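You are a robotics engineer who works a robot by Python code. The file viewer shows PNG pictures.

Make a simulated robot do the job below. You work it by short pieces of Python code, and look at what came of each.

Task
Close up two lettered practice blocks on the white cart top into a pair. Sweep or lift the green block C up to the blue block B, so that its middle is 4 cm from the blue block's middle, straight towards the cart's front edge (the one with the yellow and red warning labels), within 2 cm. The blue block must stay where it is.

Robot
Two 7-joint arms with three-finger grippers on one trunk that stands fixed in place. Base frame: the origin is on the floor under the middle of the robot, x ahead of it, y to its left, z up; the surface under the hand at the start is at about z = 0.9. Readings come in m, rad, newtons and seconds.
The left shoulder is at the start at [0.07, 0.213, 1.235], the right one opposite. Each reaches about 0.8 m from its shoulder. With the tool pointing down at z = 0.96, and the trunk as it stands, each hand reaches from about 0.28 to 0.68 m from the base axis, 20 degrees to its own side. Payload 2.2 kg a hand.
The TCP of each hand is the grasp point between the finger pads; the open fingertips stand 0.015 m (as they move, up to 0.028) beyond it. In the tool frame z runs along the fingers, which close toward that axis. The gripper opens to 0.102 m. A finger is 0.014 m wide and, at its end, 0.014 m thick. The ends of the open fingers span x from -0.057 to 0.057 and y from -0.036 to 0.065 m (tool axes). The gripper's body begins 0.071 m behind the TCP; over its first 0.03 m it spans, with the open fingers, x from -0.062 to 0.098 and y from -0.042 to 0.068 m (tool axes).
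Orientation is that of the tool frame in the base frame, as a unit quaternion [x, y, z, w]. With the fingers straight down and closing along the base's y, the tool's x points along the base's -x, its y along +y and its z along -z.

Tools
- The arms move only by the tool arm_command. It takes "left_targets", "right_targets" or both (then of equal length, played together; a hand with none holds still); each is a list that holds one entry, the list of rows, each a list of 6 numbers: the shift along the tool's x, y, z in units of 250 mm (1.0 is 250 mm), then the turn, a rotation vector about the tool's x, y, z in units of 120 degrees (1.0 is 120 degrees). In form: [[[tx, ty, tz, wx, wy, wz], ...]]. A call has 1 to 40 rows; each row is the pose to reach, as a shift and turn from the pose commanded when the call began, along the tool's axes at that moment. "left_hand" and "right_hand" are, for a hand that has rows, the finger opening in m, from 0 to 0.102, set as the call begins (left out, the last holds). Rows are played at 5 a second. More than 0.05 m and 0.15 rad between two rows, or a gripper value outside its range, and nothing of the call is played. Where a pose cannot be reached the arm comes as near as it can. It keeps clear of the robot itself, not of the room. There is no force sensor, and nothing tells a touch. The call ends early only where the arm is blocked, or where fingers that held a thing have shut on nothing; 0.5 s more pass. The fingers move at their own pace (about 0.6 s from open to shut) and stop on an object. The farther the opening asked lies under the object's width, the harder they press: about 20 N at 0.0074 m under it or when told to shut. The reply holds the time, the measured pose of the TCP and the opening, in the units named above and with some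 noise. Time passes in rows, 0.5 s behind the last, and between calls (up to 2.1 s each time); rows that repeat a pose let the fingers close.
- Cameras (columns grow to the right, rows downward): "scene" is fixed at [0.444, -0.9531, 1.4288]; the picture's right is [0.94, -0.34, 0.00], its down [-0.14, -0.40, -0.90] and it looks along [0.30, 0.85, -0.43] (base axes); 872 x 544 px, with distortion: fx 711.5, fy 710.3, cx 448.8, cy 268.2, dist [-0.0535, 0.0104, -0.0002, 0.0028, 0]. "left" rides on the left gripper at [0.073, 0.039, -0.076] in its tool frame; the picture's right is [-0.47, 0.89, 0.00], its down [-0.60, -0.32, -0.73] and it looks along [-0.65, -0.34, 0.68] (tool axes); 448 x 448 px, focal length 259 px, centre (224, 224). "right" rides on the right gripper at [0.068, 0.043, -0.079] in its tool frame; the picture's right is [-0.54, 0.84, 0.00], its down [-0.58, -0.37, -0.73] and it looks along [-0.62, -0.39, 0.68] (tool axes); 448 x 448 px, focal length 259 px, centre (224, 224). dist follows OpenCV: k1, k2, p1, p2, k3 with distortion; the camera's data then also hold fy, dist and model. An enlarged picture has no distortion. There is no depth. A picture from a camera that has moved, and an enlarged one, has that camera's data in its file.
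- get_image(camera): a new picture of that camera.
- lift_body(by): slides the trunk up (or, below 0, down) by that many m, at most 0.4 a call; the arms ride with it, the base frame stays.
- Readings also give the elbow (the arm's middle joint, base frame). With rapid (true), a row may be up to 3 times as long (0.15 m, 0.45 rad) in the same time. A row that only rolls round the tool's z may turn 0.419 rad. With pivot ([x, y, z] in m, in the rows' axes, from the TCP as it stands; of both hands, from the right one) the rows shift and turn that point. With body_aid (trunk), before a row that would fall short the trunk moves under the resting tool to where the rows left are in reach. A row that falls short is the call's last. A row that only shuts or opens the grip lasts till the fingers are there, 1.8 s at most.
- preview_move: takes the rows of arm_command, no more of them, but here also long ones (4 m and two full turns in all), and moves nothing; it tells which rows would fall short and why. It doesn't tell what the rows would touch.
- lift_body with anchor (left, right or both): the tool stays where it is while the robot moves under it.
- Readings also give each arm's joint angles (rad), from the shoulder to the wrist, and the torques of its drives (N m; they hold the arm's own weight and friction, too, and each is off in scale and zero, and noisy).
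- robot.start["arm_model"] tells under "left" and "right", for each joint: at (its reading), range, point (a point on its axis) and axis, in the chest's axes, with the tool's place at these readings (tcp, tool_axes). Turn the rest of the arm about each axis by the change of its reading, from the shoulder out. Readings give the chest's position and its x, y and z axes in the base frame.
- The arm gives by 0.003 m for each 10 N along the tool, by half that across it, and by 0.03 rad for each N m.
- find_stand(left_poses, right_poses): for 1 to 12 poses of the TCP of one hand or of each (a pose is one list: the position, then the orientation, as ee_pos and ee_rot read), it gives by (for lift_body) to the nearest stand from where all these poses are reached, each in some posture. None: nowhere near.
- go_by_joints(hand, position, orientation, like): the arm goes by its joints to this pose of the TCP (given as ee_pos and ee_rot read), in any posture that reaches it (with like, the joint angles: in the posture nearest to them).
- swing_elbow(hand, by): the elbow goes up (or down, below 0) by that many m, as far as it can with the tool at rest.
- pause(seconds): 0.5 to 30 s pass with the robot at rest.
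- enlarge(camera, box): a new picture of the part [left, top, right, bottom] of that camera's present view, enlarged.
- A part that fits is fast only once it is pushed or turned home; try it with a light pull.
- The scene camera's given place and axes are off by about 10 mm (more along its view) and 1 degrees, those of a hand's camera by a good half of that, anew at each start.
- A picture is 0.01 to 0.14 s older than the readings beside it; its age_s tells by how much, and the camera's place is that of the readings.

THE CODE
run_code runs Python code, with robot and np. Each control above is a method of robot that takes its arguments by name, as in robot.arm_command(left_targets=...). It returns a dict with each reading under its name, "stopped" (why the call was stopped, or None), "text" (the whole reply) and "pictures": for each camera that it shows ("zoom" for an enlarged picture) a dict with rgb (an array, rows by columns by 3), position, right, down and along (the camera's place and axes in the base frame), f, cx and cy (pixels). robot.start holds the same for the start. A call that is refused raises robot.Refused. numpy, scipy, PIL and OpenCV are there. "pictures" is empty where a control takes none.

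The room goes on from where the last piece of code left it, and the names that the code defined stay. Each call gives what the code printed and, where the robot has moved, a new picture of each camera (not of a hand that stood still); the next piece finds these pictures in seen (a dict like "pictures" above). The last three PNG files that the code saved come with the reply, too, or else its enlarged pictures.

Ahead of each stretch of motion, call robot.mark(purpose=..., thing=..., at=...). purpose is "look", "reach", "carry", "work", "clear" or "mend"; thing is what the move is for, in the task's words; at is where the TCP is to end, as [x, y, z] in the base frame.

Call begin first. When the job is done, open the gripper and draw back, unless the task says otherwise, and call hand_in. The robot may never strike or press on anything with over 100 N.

Request:
begin()

```text
The code runs in /workdir/runs/start0.
time: 0.0
left_ee_pos: [0.5469, 0.1333, 1.1275]
left_ee_rot: [0.0, 1.0, 0.0, -0.001]
left_opening: 0.1
left_joint angles: [1.611, 0.442, -1.269, 1.312, 1.524, -1.888, 0.871]
left_joint torques: [23.79, -0.9, 4.14, 0.52, -0.18, 0.04, 0.04]
left_elbow: [0.3543, 0.3182, 1.2544]
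right_ee_pos: [0.4108, -0.2178, 1.2126]
right_ee_rot: [0.0, 1.0, 0.0, 0.0]
right_opening: 0.0994
right_joint angles: [1.829, 0.874, -1.243, 1.874, -1.227, 2.011, -2.035]
right_joint torques: [12.11, -1.88, 6.84, -1.77, 0.1, 0.1, 0.01]
right_elbow: [0.2754, -0.4274, 1.2995]
trunk travel left (down, up): [-0.773, 0.167]
chest position: [0.0006, 0.0003, 1.2355]
chest axes: [[1.0, -0.0002, 0.0], [0.0002, 1.0, 0.0], [0.0, 0.0, 1.0]]
at 0 s; pictures: scene, right, left
```

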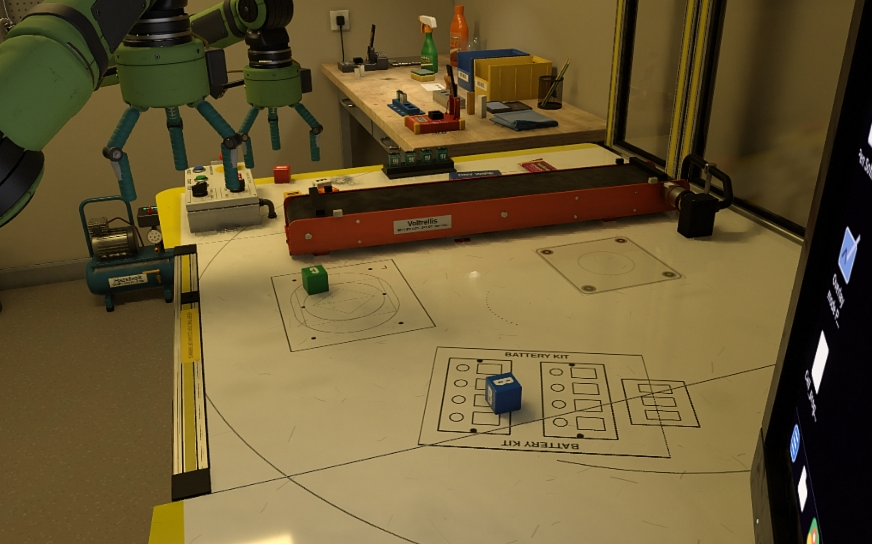

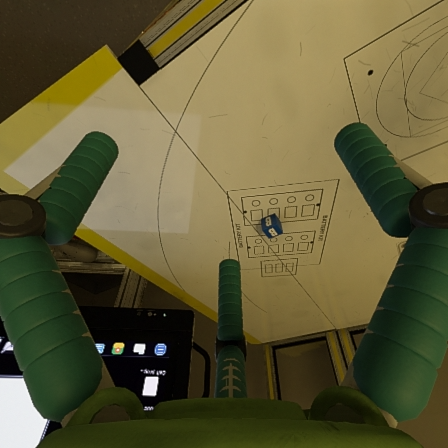

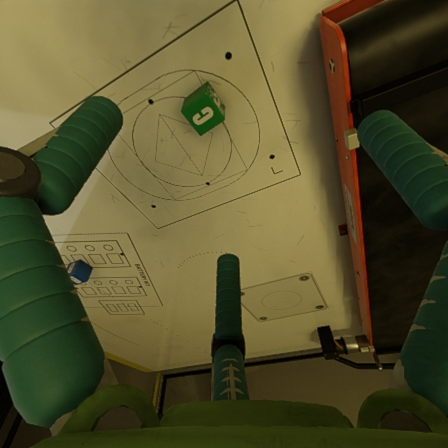

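```python
from PIL import Image
s=robot.start
print(s.keys())
for k,v in s['pictures'].items():
    print(k,{a:b for a,b in v.items() if a!='rgb'})
print(s['arm_model'])
z1=robot.enlarge(camera='scene',box=[270,235,370,325])
z2=robot.enlarge(camera='scene',box=[455,348,555,438])
z3=robot.enlarge(camera='scene',box=[100,170,400,544])
for z in (z1,z2,z3):
    print({a:b for a,b in z['pictures']['zoom'].items() if a!='rgb'}, z['pictures']['zoom']['rgb'].shape)
```

```text
dict_keys(['stopped', 'text', 'time', 'left_ee_pos', 'left_ee_rot', 'left_opening', 'left_joint angles', 'left_joint torques', 'left_elbow', 'right_ee_pos', 'right_ee_rot', 'right_opening', 'right_joint angles', 'right_joint torques', 'right_elbow', 'trunk travel left (down, up)', 'chest position', 'chest axes', 'pictures', 'arm_model'])
scene {'position': array([ 0.444 , -0.9531,  1.4288]), 'right': array([ 0.9415, -0.3371,  0.    ]), 'down': array([-0.1435, -0.4008, -0.9048]), 'along': array([ 0.305 ,  0.8519, -0.4258]), 'f': 711.5, 'cx': 448.8, 'cy': 268.2, 'fy': 710.3, 'dist': array([-0.0535,  0.0104, -0.0002,  0.0028,  0.    ]), 'model': 'radial', 'age_s': 0.055}
right {'position': array([ 0.3416, -0.1765,  1.2908]), 'right': array([ 5.351e-01,  8.447e-01, -8.000e-04]), 'down': array([ 0.5763, -0.3643,  0.7315]), 'along': array([ 0.6176, -0.3919, -0.6818]), 'f': 258.7, 'cx': 224.0, 'cy': 224.0, 'age_s': 0.035}
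left {'position': array([0.4739, 0.1718, 1.2043]), 'right': array([4.647e-01, 8.854e-01, 1.000e-04]), 'down': array([ 0.6052, -0.3177,  0.73  ]), 'along': array([ 0.6464, -0.3392, -0.6835]), 'f': 258.7, 'cx': 224.0, 'cy': 224.0, 'age_s': 0.037}
{'left': {'at': [1.61024, 0.44122, -1.26885, 1.31319, 1.52385, -1.88827, 0.87162], 'range': [[-1.15192, 2.96706], [-0.40143, 2.56563], [-2.56563, 2.56563], [0.03491, 2.51327], [-2.86234, 2.86234], [-2.00713, 2.00713], [-3.00197, 3.00197]], 'point': [[0.07, 0.1462, 0.0], [0.07, 0.2133, 0.0], [0.1518, 0.2519, 0.0032], [0.3539, 0.3172, 0.0198], [0.4307, 0.2707, 0.0463], [0.5467, 0.1333, 0.1053], [0.5466, 0.1333, 0.0503]], 'axis': [[0.0, -1.0, 0.0], [-0.0395, 0.0, 0.9992], [-0.9036, -0.427, -0.0357], [0.1646, -0.2689, -0.949], [-0.6127, 0.7261, -0.312], [-0.7644, -0.6447, 0.0008], [0.0006, 0.0004, 1.0]], 'slides': [False, False, False, False, False, False, False], 'tcp': [0.5465, 0.1332, -0.1082], 'tool_axes': [[-1.0, -0.0015, 0.0006], [-0.0015, 1.0, -0.0004], [-0.0006, -0.0004, -1.0]]}, 'right': {'at': [1.82893, 0.87424, -1.24233, 1.87431, -1.22732, 2.00992, -2.0354], 'range': [[-1.15192, 2.96706], [-0.40143, 2.56563], [-2.56563, 2.56563], [0.03491, 2.51327], [-2.86234, 2.86234], [-2.00713, 2.00713], [-3.00197, 3.00197]], 'point': [[0.07, -0.1462, 0.0], [0.07, -0.2133, 0.0], [0.1261, -0.2827, 0.0148], [0.2749, -0.4272, 0.0637], [0.3334, -0.3709, 0.1103], [0.4102, -0.2178, 0.1909], [0.4103, -0.2178, 0.1359]], 'axis': [[0.0, -1.0, 0.0], [0.2553, 0.0, -0.9669], [0.6204, -0.767, 0.1638], [-0.4808, -0.207, 0.8521], [0.4059, 0.8088, 0.4255], [-0.8937, 0.4486, -0.0002], [0.0003, 0.0002, -1.0]], 'slides': [False, False, False, False, False, False, False], 'tcp': [0.4103, -0.2178, -0.0226], 'tool_axes': [[-1.0, 0.0007, -0.0003], [0.0007, 1.0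, 0.0002], [0.0003, 0.0002, -1.0]]}}
{'position': array([ 0.444 , -0.9531,  1.4288]), 'right': array([ 0.9415, -0.3371,  0.    ]), 'down': array([-0.1435, -0.4008, -0.9048]), 'along': array([ 0.305 ,  0.8519, -0.4258]), 'f': 4278.6, 'cx': 1214.0, 'cy': 200.7, 'age_s': 0.055} (545, 872, 3)
{'position': array([ 0.444 , -0.9531,  1.4288]), 'right': array([ 0.9415, -0.3371,  0.    ]), 'down': array([-0.1435, -0.4008, -0.9048]), 'along': array([ 0.305 ,  0.8519, -0.4258]), 'f': 4274.6, 'cx': 98.0, 'cy': -480.5, 'age_s': 0.055} (545, 872, 3)
{'position': array([ 0.444 , -0.9531,  1.4288]), 'right': array([ 0.9415, -0.3371,  0.    ]), 'down': array([-0.1435, -0.4008, -0.9048]), 'along': array([ 0.305 ,  0.8519, -0.4258]), 'f': 1012.9, 'cx': 666.5, 'cy': 142.2, 'age_s': 0.055} (545, 872, 3)
at 0 s; pictures: 002_zoom.png, 003_zoom.png, 004_zoom.png
```

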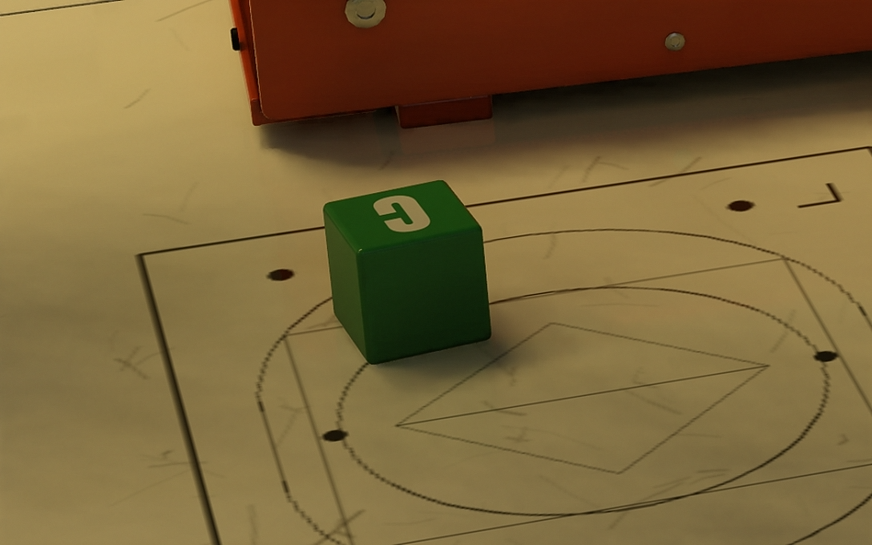

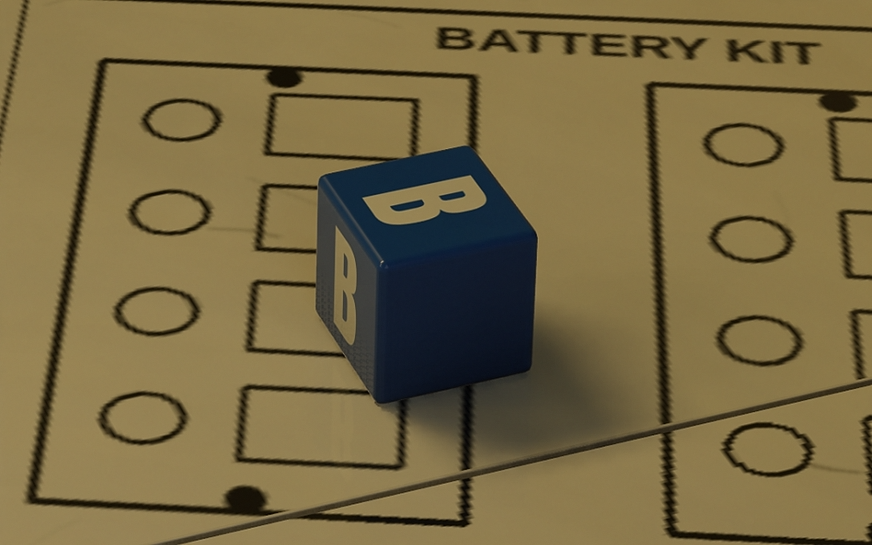

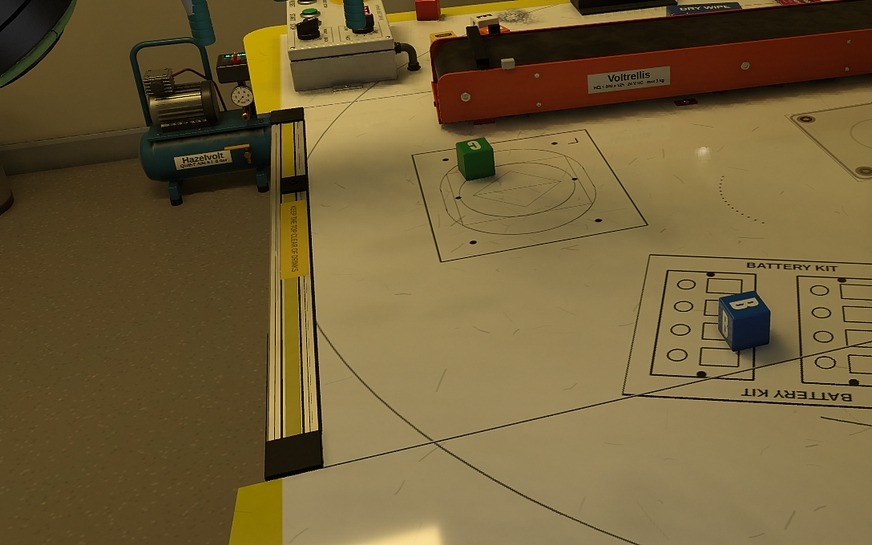

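```python
Z={}
Z['sC']=z1['pictures']['zoom'];Z['sB']=z2['pictures']['zoom'];Z['sE']=z3['pictures']['zoom']
Z['lC']=robot.enlarge(camera='left',box=[165,70,245,150])['pictures']['zoom']
Z['rB']=robot.enlarge(camera='right',box=[232,187,312,267])['pictures']['zoom']
Z['lB']=robot.enlarge(camera='left',box=[45,230,125,310])['pictures']['zoom']
for k in ('lC','rB','lB'): print({a:b for a,b in Z[k].items() if a!='rgb'},Z[k]['rgb'].shape)
```

```text
{'position': array([0.4739, 0.1718, 1.2043]), 'right': array([4.647e-01, 8.854e-01, 1.000e-04]), 'down': array([ 0.6052, -0.3177,  0.73  ]), 'along': array([ 0.6464, -0.3392, -0.6835]), 'f': 1448.8, 'cx': 330.4, 'cy': 862.4, 'age_s': 0.037} (448, 448, 3)
{'position': array([ 0.3416, -0.1765,  1.2908]), 'right': array([ 5.351e-01,  8.447e-01, -8.000e-04]), 'down': array([ 0.5763, -0.3643,  0.7315]), 'along': array([ 0.6176, -0.3919, -0.6818]), 'f': 1448.8, 'cx': -44.8, 'cy': 207.2, 'age_s': 0.035} (448, 448, 3)
{'position': array([0.4739, 0.1718, 1.2043]), 'right': array([4.647e-01, 8.854e-01, 1.000e-04]), 'down': array([ 0.6052, -0.3177,  0.73  ]), 'along': array([ 0.6464, -0.3392, -0.6835]), 'f': 1448.8, 'cx': 1002.4, 'cy': -33.6, 'age_s': 0.037} (448, 448, 3)
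at 0 s; pictures: 005_zoom.png, 006_zoom.png, 007_zoom.png
```

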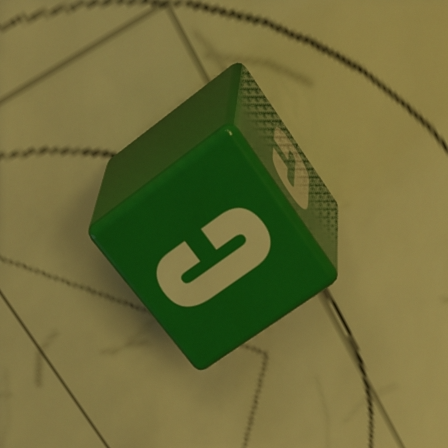

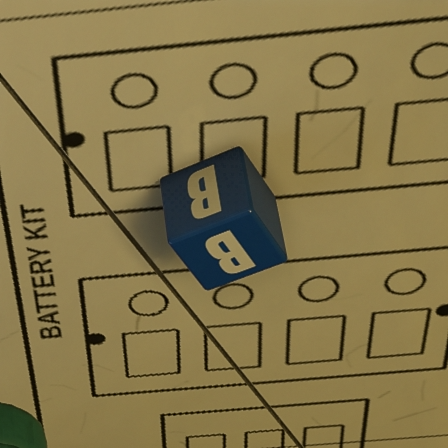

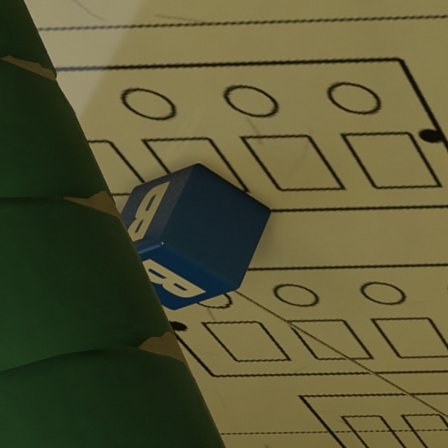

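```python
Z['e1']=robot.enlarge(camera='scene',box=[130,235,250,385])['pictures']['zoom']
Z['e2']=robot.enlarge(camera='scene',box=[340,120,680,240])['pictures']['zoom']
Z['e3']=robot.enlarge(camera='right',box=[0,0,260,260])['pictures']['zoom']
```

```text
at 0 s; pictures: 008_zoom.png, 009_zoom.png, 010_zoom.png
```

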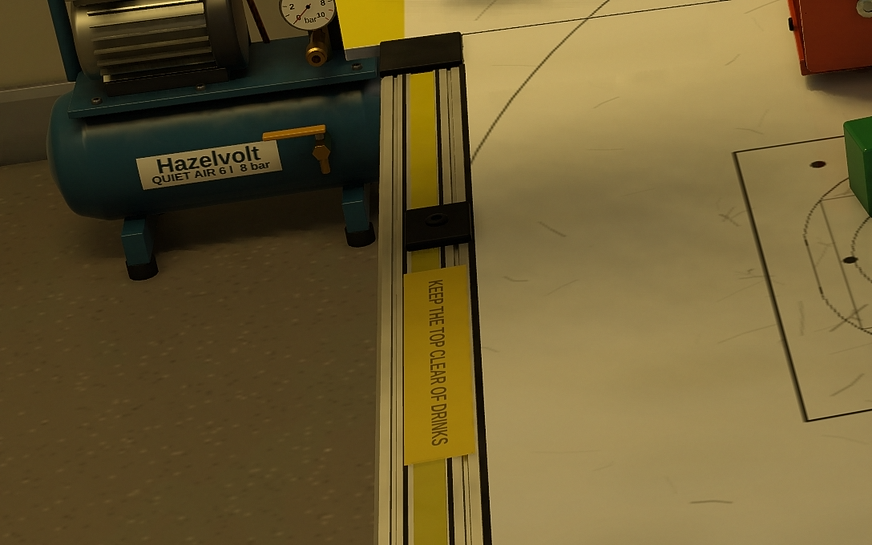

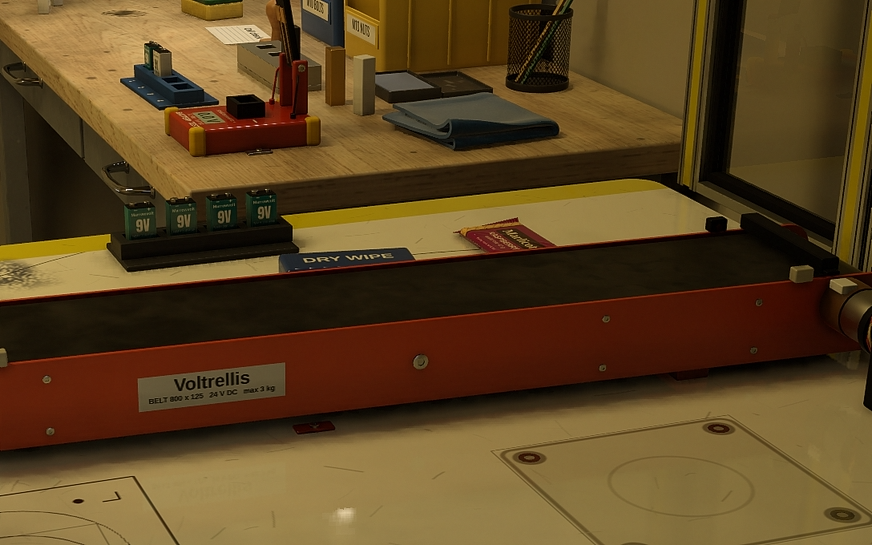

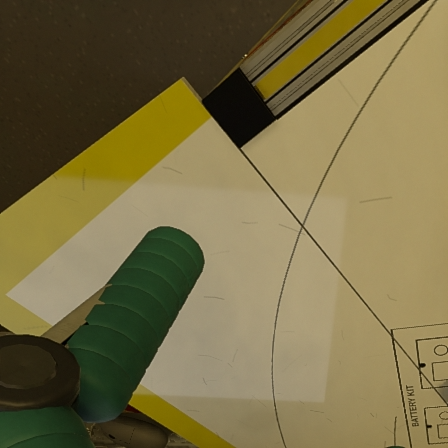

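```python
import cv2
from scipy.optimize import least_squares
from scipy.spatial.transform import Rotation as Rot
def ray(c,u,v):
    if 'dist' in c:
        K=np.array([[c['f'],0,c['cx']],[0,c['fy'],c['cy']],[0,0,1]])
        x,y=cv2.undistortPoints(np.array([[[u,v]]],float),K,np.array(c['dist']))[0,0]
    else: x=(u-c['cx'])/c['f'];y=(v-c['cy'])/c['f']
    d=c['along']+x*c['right']+y*c['down'];return np.array(c['position']),d/np.linalg.norm(d)
def onz(c,u,v,z):
    o,d=ray(c,u,v);return o+d*(z-o[2])/d[2]
def tri(obs):
    A=np.zeros((3,3));b=np.zeros(3);R=[ray(*o) for o in obs]
    for o,d in R:
        M=np.eye(3)-np.outer(d,d);A+=M;b+=M@o
    p=np.linalg.solve(A,b)
    return p,[round(float(np.linalg.norm(np.cross(p-o,d))),4) for o,d in R]
np.set_printoptions(precision=4,suppress=True)
P=s['pictures']
print('C top centre',tri([(Z['sC'],402,213),(Z['lC'],213,255)]))
print('B top centre',tri([(Z['sB'],427,202),(Z['rB'],228,253),(Z['lB'],172,280)]))
print('sq corner',tri([(P['scene'],271,277),(P['left'],238,1)]))
print('sq corner',tri([(P['scene'],391,259),(P['left'],300,174)]))
print('sq corner',tri([(P['scene'],436,326),(P['left'],158,228)]))
print('sq corner',tri([(P['scene'],291,351),(P['left'],50,123)]))
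print('sq corner r',tri([(P['scene'],291,351),(P['right'],344,59)]))
print('sq corner lr',tri([(P['left'],50,123),(P['right'],344,59)]))
print('dot',tri([(Z['sB'],246,498),(Z['rB'],74,139)]))
print('dot',tri([(Z['sB'],284,77),(Z['lB'],432,135)]))
for z in (0.9,):
  print('rail',[onz(Z['sE'],u,v,z) for u,v in [(305,121),(323,466),(266,478),(272,112)]])
  print('rail r',[onz(Z['e3'],u,v,z) for u,v in [(242,149),(430,0),(183,78),(0,213),(210,116),(7,294)]])
  print('C bottom',[onz(Z['sC'],u,v,z) for u,v in [(333,313),(370,365),(492,339)]])
  print('B bottom',[onz(Z['sB'],u,v,z) for u,v in [(316,312),(379,406),(532,372)]])
  print('C top',[onz(Z['sC'],u,v,z+.03) for u,v in [(322,203),(358,251),(483,226),(444,179)]])
  print('B top',[onz(Z['sB'],u,v,z+.03) for u,v in [(318,175),(383,266),(539,233),(469,145)]])
  print('C top l',[onz(Z['lC'],u,v,z+.03) for u,v in [(229,127),(87,235),(199,373),(340,279)]])
```

```text
C top centre (array([0.58  , 0.0955, 0.9347]), [0.0088, 0.0088])
B top centre (array([ 0.7418, -0.305 ,  0.9361]), [0.008, 0.0044, 0.0055])
sq corner (array([0.5163, 0.1676, 0.9022]), [0.0079, 0.0079])
sq corner (array([0.7296, 0.1659, 0.8999]), [0.0077, 0.0077])
sq corner (array([ 0.7269, -0.089 ,  0.9007]), [0.0082, 0.0082])
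sq corner (array([ 0.5129, -0.0824,  0.9018]), [0.0085, 0.0085])
sq corner r (array([ 0.5144, -0.0975,  0.9084]), [0.0065, 0.0065])
sq corner lr (array([ 0.5103, -0.0943,  0.8898]), [0.005, 0.005])
dot (array([ 0.6894, -0.3407,  0.9066]), [0.0057, 0.0057])
dot (array([ 0.7531, -0.199 ,  0.9017]), [0.007, 0.007])
rail [array([0.4076, 0.3214, 0.9   ]), array([ 0.3995, -0.3333,  0.9   ]), array([ 0.3603, -0.3321,  0.9   ]), array([0.3679, 0.3664, 0.9   ])]
rail r [array([ 0.3921, -0.3485,  0.9   ]), array([ 0.3925, -0.1744,  0.9   ]), array([ 0.3336, -0.3493,  0.9   ]), array([ 0.3135, -0.5742,  0.9   ]), array([ 0.3615, -0.3519,  0.9   ]), array([ 0.3621, -0.6625,  0.9   ])]
C bottom [array([0.5703, 0.1183, 0.9   ]), array([0.5746, 0.0837, 0.9   ]), array([0.6084, 0.0879, 0.9   ])]
B bottom [array([ 0.7348, -0.2756,  0.9   ]), array([ 0.7346, -0.3095,  0.9   ]), array([ 0.7685, -0.3096,  0.9   ])]
C top [array([0.5711, 0.1257, 0.93  ]), array([0.5754, 0.0922, 0.93  ]), array([0.6098, 0.0964, 0.93  ]), array([0.6054, 0.13  , 0.93  ])]
B top [array([ 0.7368, -0.27  ,  0.93  ]), array([ 0.7368, -0.3043,  0.93  ]), array([ 0.771 , -0.3044,  0.93  ]), array([ 0.7708, -0.2704,  0.93  ])]
C top l [array([0.5537, 0.1094, 0.93  ]), array([0.5579, 0.0757, 0.93  ]), array([0.5918, 0.0797, 0.93  ]), array([0.5878, 0.1142, 0.93  ])]
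at 0 s; pictures: none, as the robot has not moved
```

```python
Z['fr']=robot.enlarge(camera='scene',box=[80,60,280,215])['pictures']['zoom']
Z['fl']=robot.enlarge(camera='scene',box=[215,70,345,180])['pictures']['zoom']
def toolR(tilt,yaw):
    a=np.radians(tilt)
    z=np.array([np.sin(a),0,-np.cos(a)]);y=np.array([-np.cos(a),0,-np.sin(a)]);x=np.cross(y,z)
    return Rot.from_euler('z',yaw,degrees=True)*Rot.from_matrix(np.c_[x,y,z])
for t in (0,10,14,16,18,20,22,25):
    R1=toolR(t,7);R2=toolR(t,0)
    p1=np.array([0.58,0.097,0.92])-0.02*R1.as_matrix()[:,2]
    p2=np.array([0.706,-0.30,0.92])-0.02*R2.as_matrix()[:,2]
    a=robot.find_stand(right_poses=[list(p1)+list(R1.as_quat())])
    b=robot.find_stand(right_poses=[list(p2)+list(R2.as_quat())])
    print(t,a['text'],'|',b['text'])
```

```text
0 by: None | by: None
10 by: None | by: None
14 by: None | by: None
16 by: None | by: None
18 by: None | by: None
20 by: None | by: None
22 by: None | by: None
25 by: 0.1 | by: -0.1
at 0 s; pictures: scene, 011_zoom.png, 012_zoom.png
```

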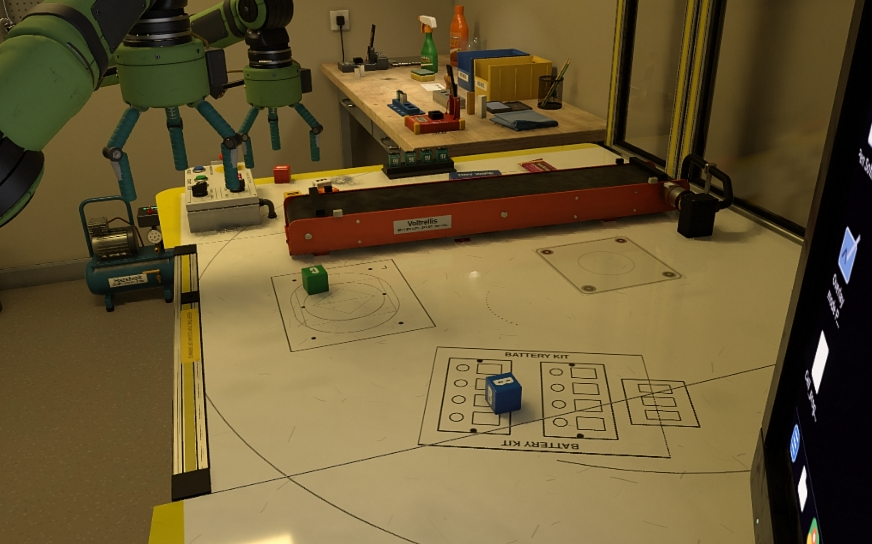

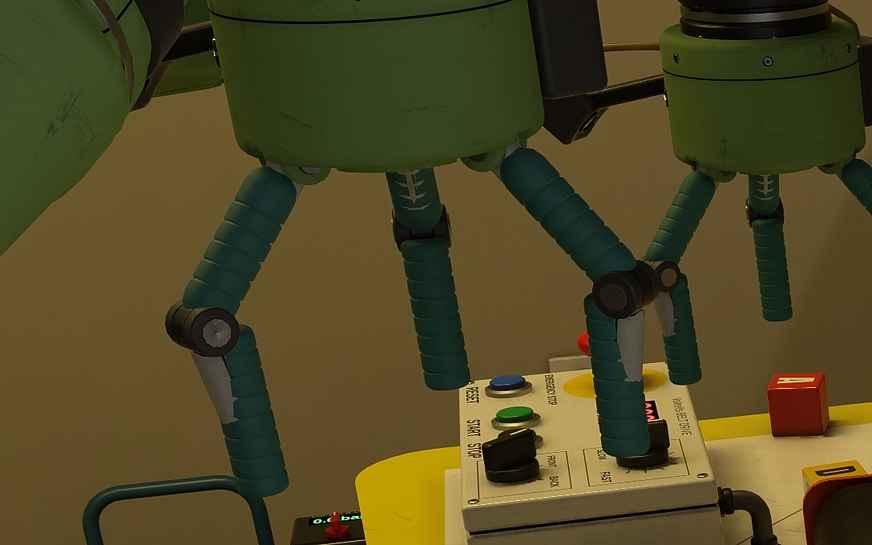

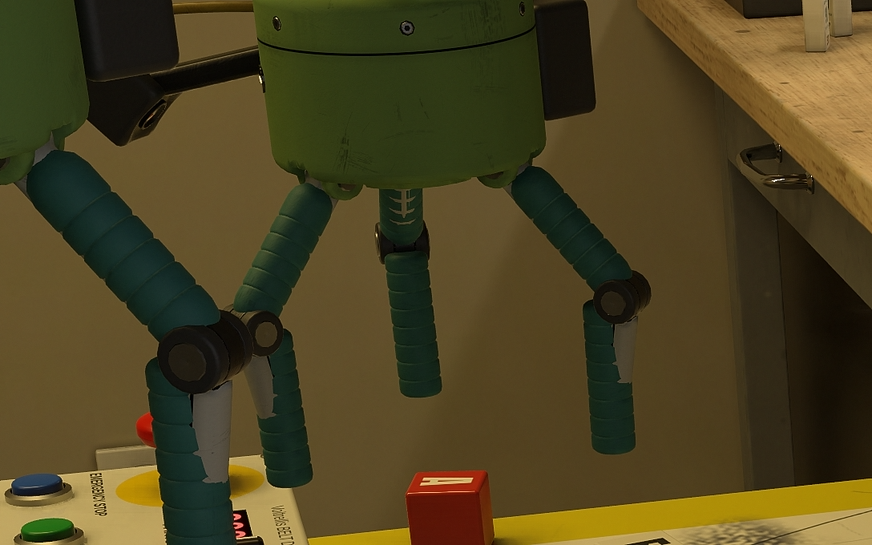

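```python
AM=s['arm_model']
def fk(side,q,full=False):
    m=AM[side];T=np.eye(4);pts=[]
    for i in range(7):
        ax=np.array(m['axis'][i]);ax/=np.linalg.norm(ax);p=np.array(m['point'][i])
        pts.append(T[:3,:3]@p+T[:3,3])
        R=Rot.from_rotvec(ax*(q[i]-m['at'][i])).as_matrix()
        A=np.eye(4);A[:3,:3]=R;A[:3,3]=p-R@p;T=T@A
    pos=T[:3,:3]@np.array(m['tcp'])+T[:3,3];R=T[:3,:3]@np.array(m['tool_axes']).T
    return (pos,R,pts) if full else (pos,R)
for e in (0.035,0.1,0.2,0.3,0.4,0.5,0.6,0.7,0.8):
    q=np.array(AM['right']['at']);q[3]=e
    p,R,pts=fk('right',q,True);print(e,np.linalg.norm(pts[5]-pts[1]))
def ik(side,pos,R,chestz=1.2355,q0=None,margin=0.03,n=1):
    m=AM[side];rg=np.array(m['range']);lo=rg[:,0]+margin;hi=rg[:,1]-margin
    tgt=np.array(pos)-np.array([0.0006,0.0003,chestz]);out=[]
    rng=np.random.default_rng(0)
    for k in range(n):
        qi=np.clip(np.array(m['at'] if q0 is None else q0),lo+1e-3,hi-1e-3) if k==0 else rng.uniform(lo,hi)
        def f(q):
            p,Rr=fk(side,q);return np.r_[p-tgt,0.3*Rot.from_matrix(Rr@R.as_matrix().T).as_rotvec(),1e-3*(q-qi)]
        r=least_squares(f,qi,bounds=(lo,hi),max_nfev=60);out.append((np.linalg.norm(r.fun[:6]),r.x))
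    return out
for t in (10,16,20,25,30):
    R1=toolR(t,7);R2=toolR(t,0)
    p1=np.array([0.58,0.097,0.92])-0.02*R1.as_matrix()[:,2]
    p2=np.array([0.706,-0.30,0.92])-0.02*R2.as_matrix()[:,2]
    print(t,ik('right',p1,R1),ik('right',p2,R2))
```

```text
0.035 0.5809373706263419
0.1 0.5821666838221443
0.2 0.5828589608906123
0.3 0.5820966826572301
0.4 0.5798817634382653
0.5 0.5762197658509399
0.6 0.5711198876498675
0.7 0.5645949400094634
0.8 0.5566613173798051
10 [(np.float64(0.1008962600682599), array([ 1.9265, -0.2536, -2.4748,  1.4572, -1.5706,  0.5862, -2.972 ]))] [(np.float64(0.17291697460936353), array([ 1.7755,  0.5533, -2.5356,  1.473 , -2.277 ,  0.4903, -2.972 ]))]
16 [(np.float64(0.07551425499477593), array([ 1.941 , -0.2941, -2.518 ,  1.4285, -1.5707,  0.556 , -2.972 ]))] [(np.float64(0.14579062632958936), array([ 1.7668,  0.5643, -2.5356,  1.4413, -2.3307,  0.453 , -2.972 ]))]
20 [(np.float64(0.05857485498030352), array([ 1.9429, -0.3154, -2.5356,  1.4062, -1.5775,  0.5506, -2.972 ]))] [(np.float64(0.1275238847611263), array([ 1.762 ,  0.5706, -2.5356,  1.4204, -2.3634,  0.4292, -2.972 ]))]
25 [(np.float64(0.03751783402057493), array([ 1.9317, -0.3278, -2.5356,  1.3751, -1.6063,  0.5691, -2.972 ]))] [(np.float64(0.10449956276471997), array([ 1.7572,  0.5771, -2.5356,  1.3949, -2.4004,  0.4015, -2.972 ]))]
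30 [(np.float64(0.016665488880427536), array([ 1.9166, -0.3414, -2.5356,  1.3401, -1.6374,  0.59  , -2.972 ]))] [(np.float64(0.08128352587284712), array([ 1.7539,  0.582 , -2.5356,  1.3706, -2.4332,  0.3767, -2.972 ]))]
at 0 s; pictures: none, as the robot has not moved
```

```python
def gR(tilt,yaw,phi=120): return toolR(tilt,yaw)*Rot.from_euler('z',phi,degrees=True)
for phi in (120,-120):
  for t in (10,14,16,18,20,22,25):
    R1=gR(t,7,phi);R2=gR(t,0,phi)
    p1=np.array([0.58,0.097,0.92])-0.02*R1.as_matrix()[:,2]
    p2=np.array([0.706,-0.30,0.92])-0.02*R2.as_matrix()[:,2]
    a=robot.find_stand(right_poses=[list(p1)+list(R1.as_quat())])
    b=robot.find_stand(right_poses=[list(p2)+list(R2.as_quat())])
    i1=ik('right',p1,R1)[0];i2=ik('right',p2,R2)[0]
    print(phi,t,a['text'],round(i1[0],4),i1[1],'|',b['text'],round(i2[0],4),i2[1])
```

```text
120 10 by: None 0.0 [ 1.4207 -0.2443 -1.6504  0.6789 -1.7599  1.3118 -1.7811] | by: None 0.0203 [ 1.4194  0.2389 -1.5268  0.1987 -1.6045  1.2164 -2.6591]
120 14 by: None 0.0 [ 1.415  -0.1762 -1.651   0.8462 -1.8523  1.284  -1.6631] | by: None 0.0078 [ 1.4074  0.2431 -1.4775  0.2002 -1.6451  1.1677 -2.6646]
120 16 by: None 0.0 [ 1.4099 -0.1498 -1.6505  0.9137 -1.9012  1.2738 -1.6118] | by: None 0.0016 [ 1.4092  0.2497 -1.5404  0.2092 -1.5817  1.1336 -2.6626]
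120 18 by: None 0.0 [ 1.4033 -0.1268 -1.6494  0.9742 -1.9518  1.266  -1.564 ] | by: None 0.0001 [ 1.3988  0.3767 -1.5369  0.4697 -1.6495  1.102  -2.5139]
120 20 by: None 0.0 [ 1.3953 -0.1065 -1.648   1.029  -2.004   1.2605 -1.519 ] | by: None 0.0 [ 1.3885  0.4465 -1.533   0.6116 -1.6966  1.0688 -2.4298]
120 22 by: None 0.0 [ 1.3861 -0.0883 -1.6463  1.0792 -2.0573  1.2572 -1.4767] | by: None 0.0 [ 1.378   0.4976 -1.5294  0.7144 -1.7385  1.0358 -2.3659]
120 25 by: 0.1 0.0 [ 1.3702 -0.0645 -1.6439  1.1469 -2.1389  1.2557 -1.4176] | by: -0.1 0.0 [ 1.3612  0.5581 -1.524   0.8351 -1.8004  0.987  -2.2849]
-120 10 by: None 0.0 [ 1.388  -0.2427 -1.5644  0.6799 -1.851   1.3452  0.3056] | by: None 0.0202 [ 1.4256  0.2389 -1.5916  0.1982 -1.5411  1.21   -0.5651]
-120 14 by: None 0.0 [ 1.3407 -0.1756 -1.4937  0.847  -2.0129  1.3579  0.4028] | by: None 0.0077 [ 1.4172  0.243  -1.579   0.1989 -1.5458  1.1575 -0.5708]
-120 16 by: None 0.0 [ 1.3116 -0.1511 -1.4576  0.9144 -2.0941  1.3692  0.4381] | by: None 0.0016 [ 1.4102  0.247  -1.5495  0.2033 -1.5713  1.1327 -0.5718]
-120 18 by: None 0.0 [ 1.2805 -0.1307 -1.4229  0.9748 -2.1735  1.3819  0.4667] | by: None 0.0 [ 1.3928  0.3768 -1.5106  0.4702 -1.6732  1.108  -0.42  ]
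-120 20 by: None 0.0 [ 1.2482 -0.1137 -1.3908  1.0296 -2.2504  1.3947  0.4898] | by: None 0.0 [ 1.3718  0.4459 -1.4761  0.6122 -1.7447  1.0849 -0.3381]
-120 22 by: None 0.0 [ 1.2156 -0.0994 -1.3616  1.0797 -2.3243  1.4067  0.5083] | by: None 0.0 [ 1.3471  0.4956 -1.4385  0.7148 -1.8105  1.0646 -0.2783]
-120 25 by: 0.1 0.0 [ 1.1669 -0.0819 -1.3239  1.1474 -2.4297  1.4218  0.5297] | by: -0.1 0.0 [ 1.303   0.5524 -1.3758  0.8355 -1.9068  1.0385 -0.2082]
at 0 s; pictures: scene
```

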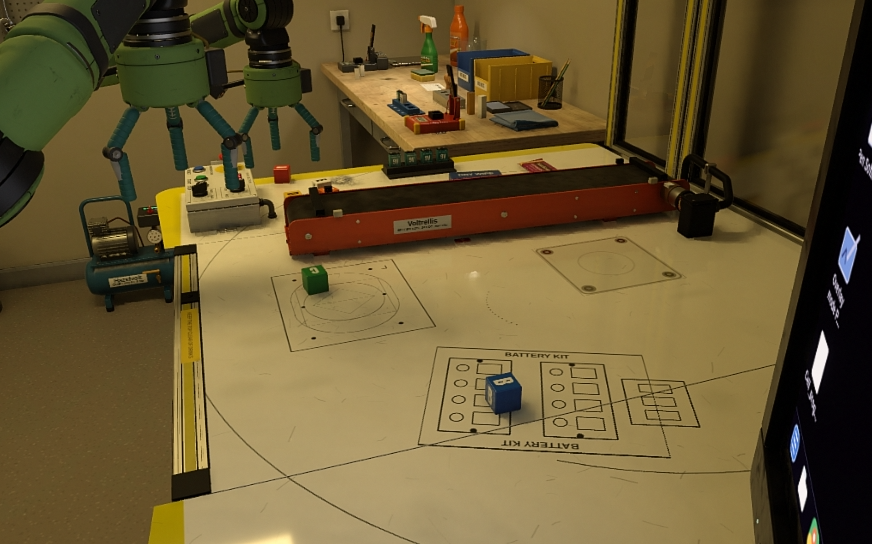

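```python
from scipy.spatial.transform import Slerp
cmd={'right':(np.array([0.4108,-0.2177,1.2127]),Rot.from_quat([0,1,0,0])),'left':(np.array([0.547,0.1334,1.1274]),Rot.from_quat([0,1,0,0]))}
def row(base,p,R):
    p0,R0=base
    return [float(v) for v in np.r_[R0.inv().apply(np.array(p)-p0)/0.25,(R0.inv()*R).as_rotvec()/np.radians(120)]]
Lpark=(np.array([0.42,0.33,1.20]),Rot.from_quat([0,1,0,0]))
for t in (16,18,20,22,25,28):
    R1=gR(t,7);R2=gR(t,0)
    p1=np.array([0.58,0.097,0.92])-0.02*R1.as_matrix()[:,2]
    p2=np.array([0.706,-0.30,0.92])-0.02*R2.as_matrix()[:,2]
    up=np.array([0,0,0.07])
    rr=[row(cmd['right'],*x) for x in [(p1+up,R1),(p1,R1),(p1+up,R1),(p2+up,R2),(p2,R2)]]
    ll=[row(cmd['left'],*Lpark)]*5
    r=robot.preview_move(right_targets=[rr],left_targets=[ll]);print(t,r['text'])
```

```text
16 every row is in reach
18 every row is in reach
20 every row is in reach
22 every row is in reach
25 every row is in reach
28 every row is in reach
at 0 s; pictures: scene
```

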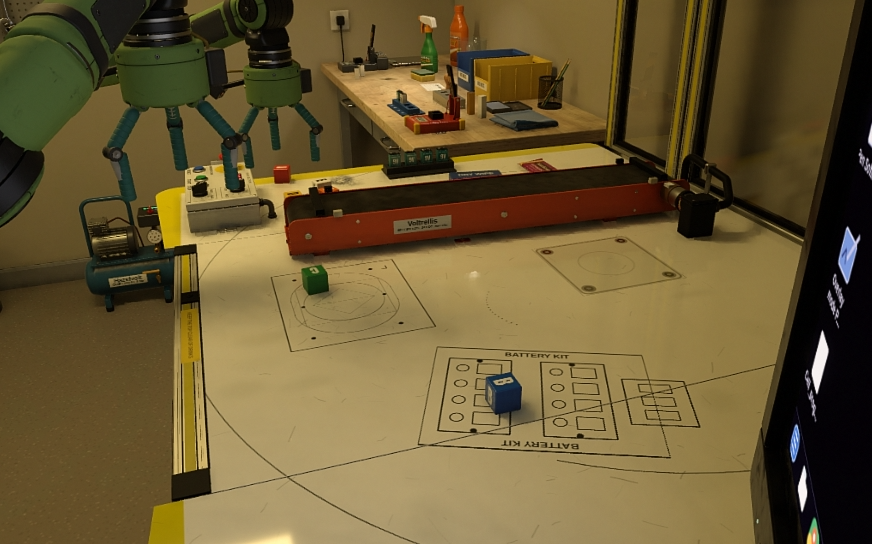

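```python
def mosaic(cam,n=4):
    w=448//n;M=np.zeros((448*n,448*n,3),np.uint8);c=None
    for i in range(n):
        for j in range(n):
            r=robot.enlarge(camera=cam,box=[j*w,i*w,(j+1)*w,(i+1)*w]);z=r['pictures']['zoom']
            M[i*448:(i+1)*448,j*448:(j+1)*448]=z['rgb']
            if c is None: c=dict(z)
    c['rgb']=M;return c
V={}
V['r0']=mosaic('right');V['l0']=mosaic('left')
def scene_mosaic(f=2100.):
    W,H=int(872*3),int(544*3);cx,cy=448.8*3,268.2*3
    M=np.zeros((H,W,3),np.uint8)
    for x0 in (130,360,590):
        for y0 in (60,215,364):
            z=robot.enlarge(camera='scene',box=[x0,y0,x0+280,y0+175])['pictures']['zoom']
            k=f/z['f']
            A=np.array([[k,0,cx-k*z['cx']+0.5*k-0.5],[0,k,cy-k*z['cy']+0.5*k-0.5]])
            im=cv2.warpAffine(z['rgb'],A,(W,H),flags=cv2.INTER_CUBIC)
            m=cv2.erode(cv2.warpAffine(np.full(z['rgb'].shape[:2],255,np.uint8),A,(W,H)),np.ones((7,7)))>250
            M[m]=im[m]
    c=dict(z);c.update(rgb=M,f=f,cx=cx,cy=cy);return c
V['s0']=scene_mosaic()
def proj(c,X):
    d=np.asarray(X)-c['position'];z=d@c['along']
    return np.stack([c['f']*(d@c['right'])/z+c['cx'],c['f']*(d@c['down'])/z+c['cy']],-1)
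def ortho(c,z=0.9,xr=(0.33,0.98),yr=(-0.45,0.25),res=0.0007):
    xs=np.arange(xr[1],xr[0],-res);ys=np.arange(yr[1],yr[0],-res)
    X,Y=np.meshgrid(xs,ys,indexing='ij');Pw=np.stack([X,Y,np.full_like(X,z)],-1)
    uv=(proj(c,Pw)-0.5).astype(np.float32);uv[((Pw-c['position'])@c['along'])<0.01]=-10
    return cv2.remap(c['rgb'],uv[...,0],uv[...,1],cv2.INTER_LINEAR)
for k in V: Image.fromarray(ortho(V[k])).save(f'o_{k}.png');print(k,{a:b for a,b in V[k].items() if a!='rgb'})
```

```text
r0 {'position': array([ 0.3416, -0.1765,  1.2908]), 'right': array([ 0.5351,  0.8447, -0.0008]), 'down': array([ 0.5763, -0.3643,  0.7315]), 'along': array([ 0.6176, -0.3919, -0.6818]), 'f': 1034.9, 'cx': 896.0, 'cy': 896.0, 'age_s': 0.035}
l0 {'position': array([0.4739, 0.1718, 1.2043]), 'right': array([0.4647, 0.8854, 0.0001]), 'down': array([ 0.6052, -0.3177,  0.73  ]), 'along': array([ 0.6464, -0.3392, -0.6835]), 'f': 1034.9, 'cx': 896.0, 'cy': 896.0, 'age_s': 0.037}
s0 {'position': array([ 0.444 , -0.9531,  1.4288]), 'right': array([ 0.9415, -0.3371,  0.    ]), 'down': array([-0.1435, -0.4008, -0.9048]), 'along': array([ 0.305 ,  0.8519, -0.4258]), 'f': 2100.0, 'cx': 1346.4, 'cy': 804.5999999999999, 'age_s': 0.055}
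at 0 s; pictures: o_r0.png, o_l0.png, o_s0.png
```

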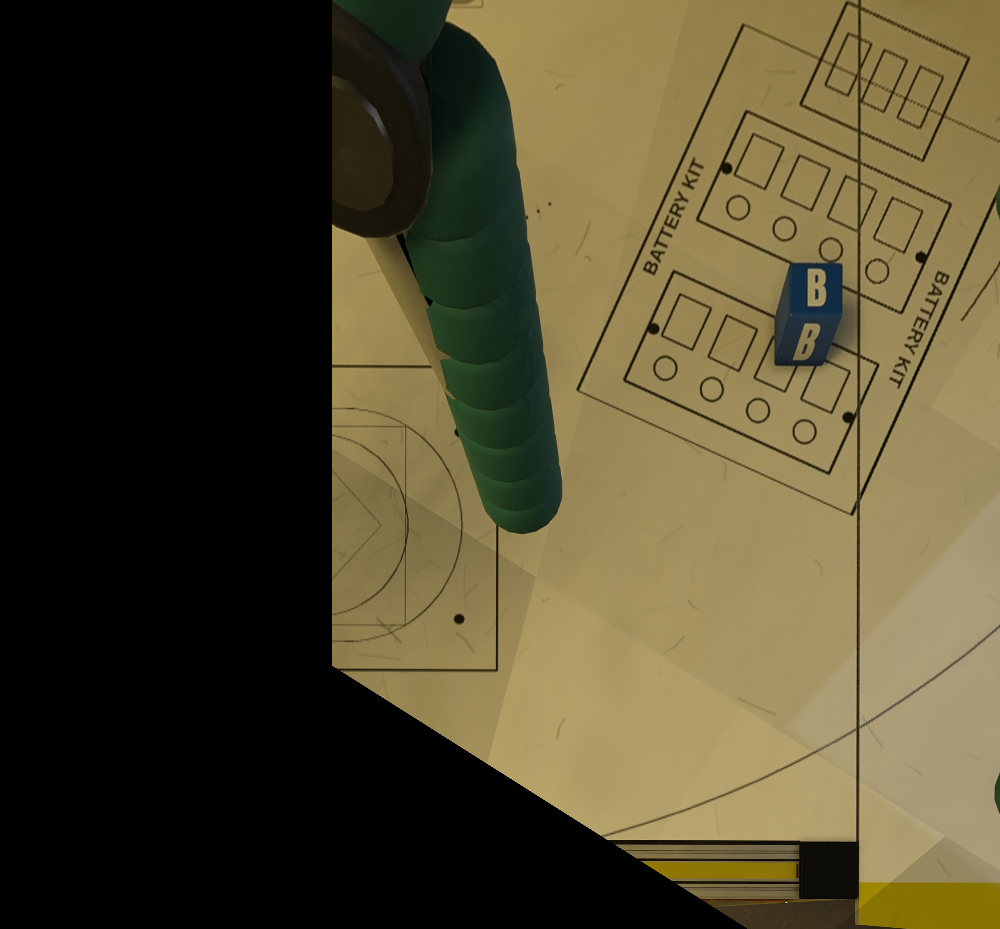

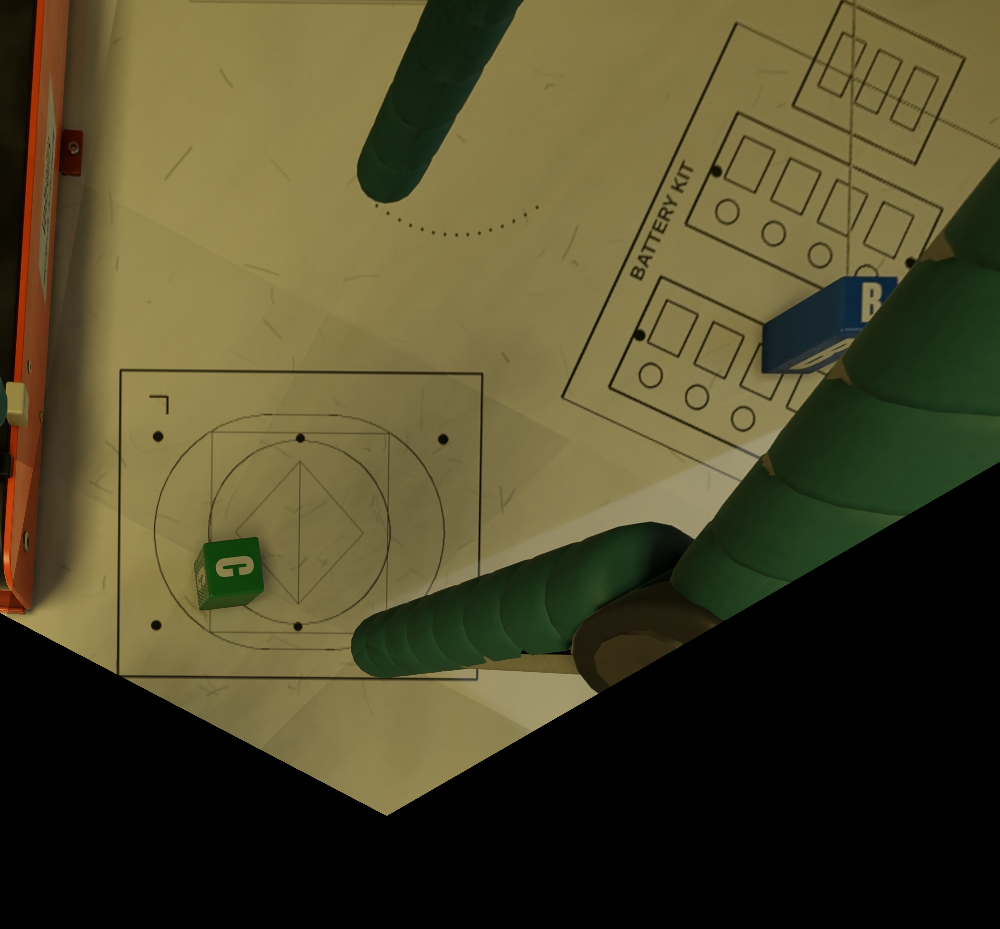

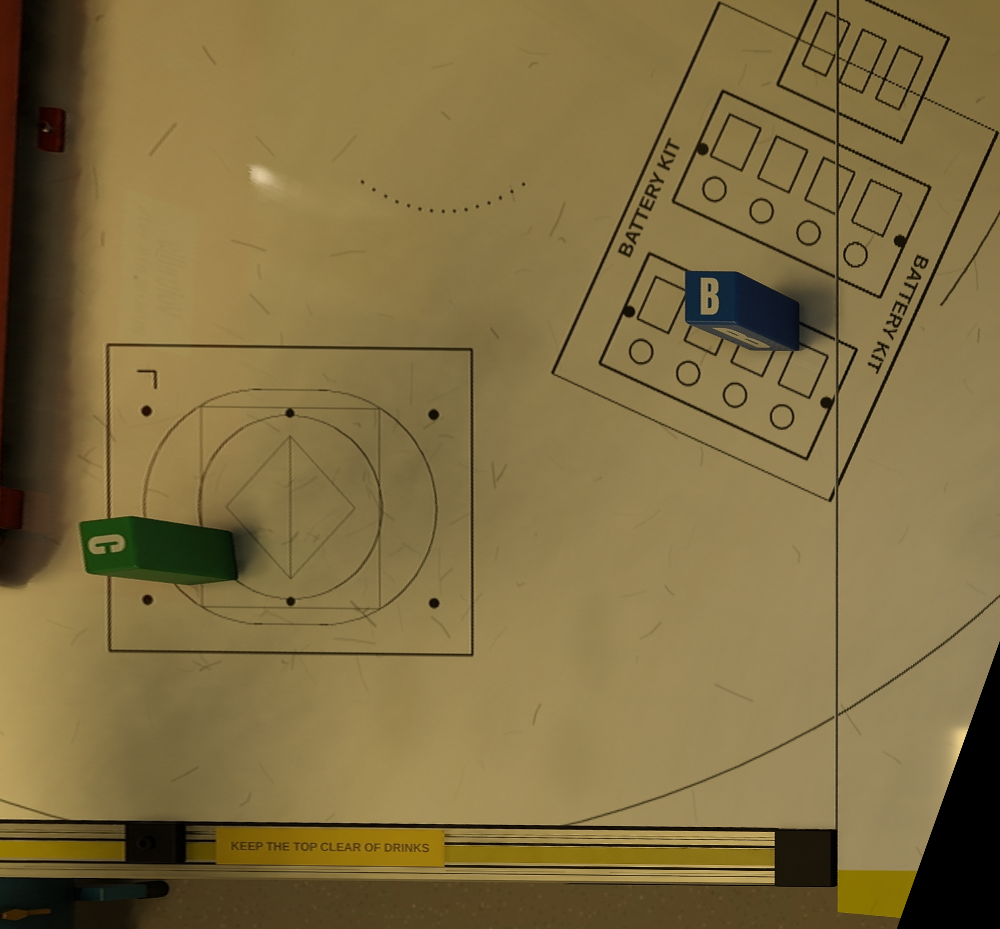

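```python
def sm(u): return u*u*(3-2*u)
def path(a,b,n,ctrl=None,ease=sm):
    sl=Slerp([0,1],Rot.concatenate([a[1],b[1]]));out=[]
    for i in range(1,n+1):
        u=float(np.clip(ease(i/n),0,1));pts=[np.array(a[0])]+[np.array(c) for c in (ctrl or [])]+[np.array(b[0])]
        while len(pts)>1: pts=[(1-u)*p+u*q for p,q in zip(pts[:-1],pts[1:])]
        out.append((pts[0],sl(u)))
    return out
def steps(a,ps):
    L=[a]+ps;return max(np.linalg.norm(p[0]-q[0]) for p,q in zip(L[:-1],L[1:])),max((p[1].inv()*q[1]).magnitude() for p,q in zip(L[:-1],L[1:]))
Rg=gR(20,7);zg=Rg.as_matrix()[:,2]
pre=(np.array([0.565,0.093,0.99])-0.027*zg,Rg)
Lpark=(np.array([0.46,0.36,1.16]),Rot.from_quat([0,1,0,0]))
pr=path(cmd['right'],pre,16,ctrl=[[0.53,0.06,1.13]])
pl=path(cmd['left'],Lpark,16,ease=lambda u:sm(min(1,u*1.25)))
print(steps(cmd['right'],pr),steps(cmd['left'],pl))
rr=[row(cmd['right'],*x) for x in pr];ll=[row(cmd['left'],*x) for x in pl]
pv=robot.preview_move(right_targets=[rr],left_targets=[ll]);print(pv['text'])
if 'every row is in reach' in pv['text'] and steps(cmd['right'],pr)[0]<0.05:
    robot.mark(purpose='reach',thing='green block C',at=[float(v) for v in pre[0]])
    r1=robot.arm_command(right_targets=[rr],left_targets=[ll],right_hand=0.062)
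    cmd['right']=pre;cmd['left']=Lpark
    print(r1['text'],pre[0],pre[1].as_quat())
```

```text
(np.float64(0.04184665733502185), 0.04946790375661828) (np.float64(0.028634613516090604), 0.0)
every row is in reach
time: 3.8
left_ee_pos: [0.4593, 0.3607, 1.158]
left_ee_rot: [0.0, 1.0, 0.0, -0.001]
left_opening: 0.1
left_joint angles: [1.756, 1.115, -1.368, 1.641, 1.684, -1.932, 0.555]
left_joint torques: [17.16, -3.38, 4.35, 0.02, -0.15, 0.07, 0.05]
left_elbow: [0.2221, 0.4717, 1.2696]
right_ee_pos: [0.5567, 0.0924, 1.0153]
right_ee_rot: [0.197, 0.965, 0.053, 0.163]
right_opening: 0.0594
right_joint angles: [1.637, -0.054, -1.738, 1.203, -1.766, 1.297, -1.433]
right_joint torques: [16.46, -0.56, 7.36, -1.03, -0.32, -0.09, 0.01]
right_elbow: [0.3691, -0.1695, 1.2512]
left joints allow a turn about the tool's z of: [3.491, -2.443]
right joints allow a turn about the tool's z of: [4.538, -1.571]
trunk travel left (down, up): [-0.773, 0.167]
chest position: [-0.0004, 0.0003, 1.2363]
chest axes: [[1.0, 0.0, 0.0], [0.0, 1.0, 0.0001], [0.0, -0.0001, 1.0]] [0.5558 0.0919 1.0154] [-0.1963 -0.965  -0.0551 -0.1647]
at 4 s; pictures: scene, right, left
```

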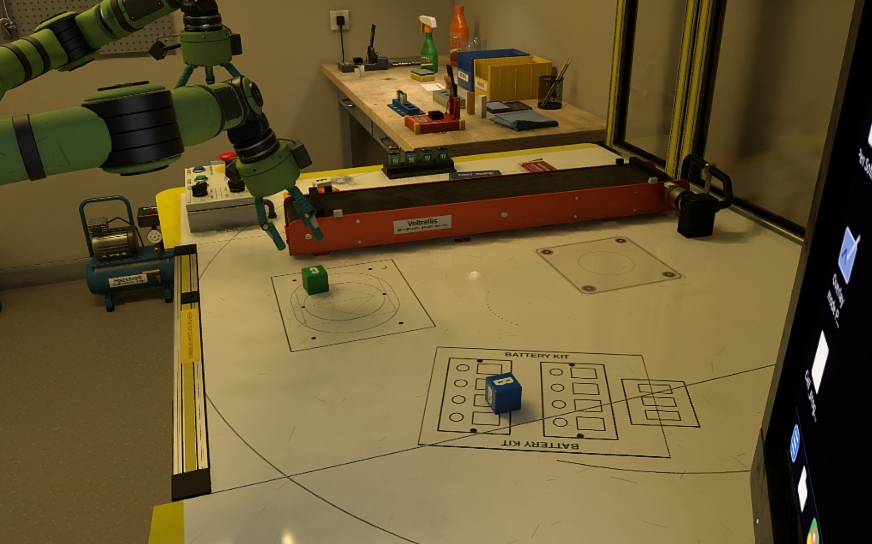

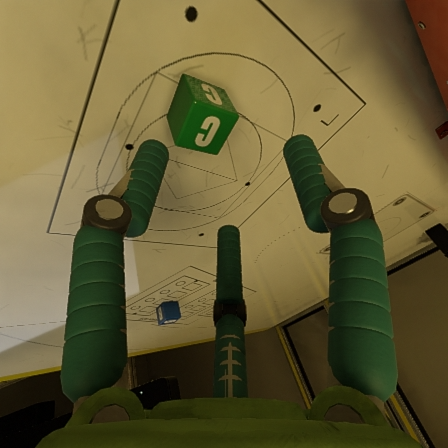

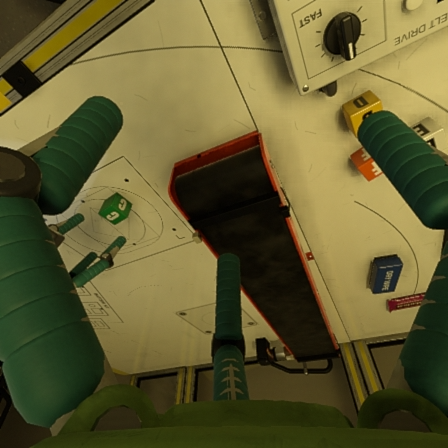

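```python
V['r1']=mosaic('right');V['l1']=mosaic('left')
Z['sf1']=robot.enlarge(camera='scene',box=[220,180,380,300])['pictures']['zoom']
for k in ('r1','l1'): Image.fromarray(ortho(V[k])).save(f'o_{k}.png')
Image.fromarray(Z['sf1']['rgb']).save('sf1.png')
```

```text
at 4 s; pictures: o_r1.png, o_l1.png, sf1.png
```

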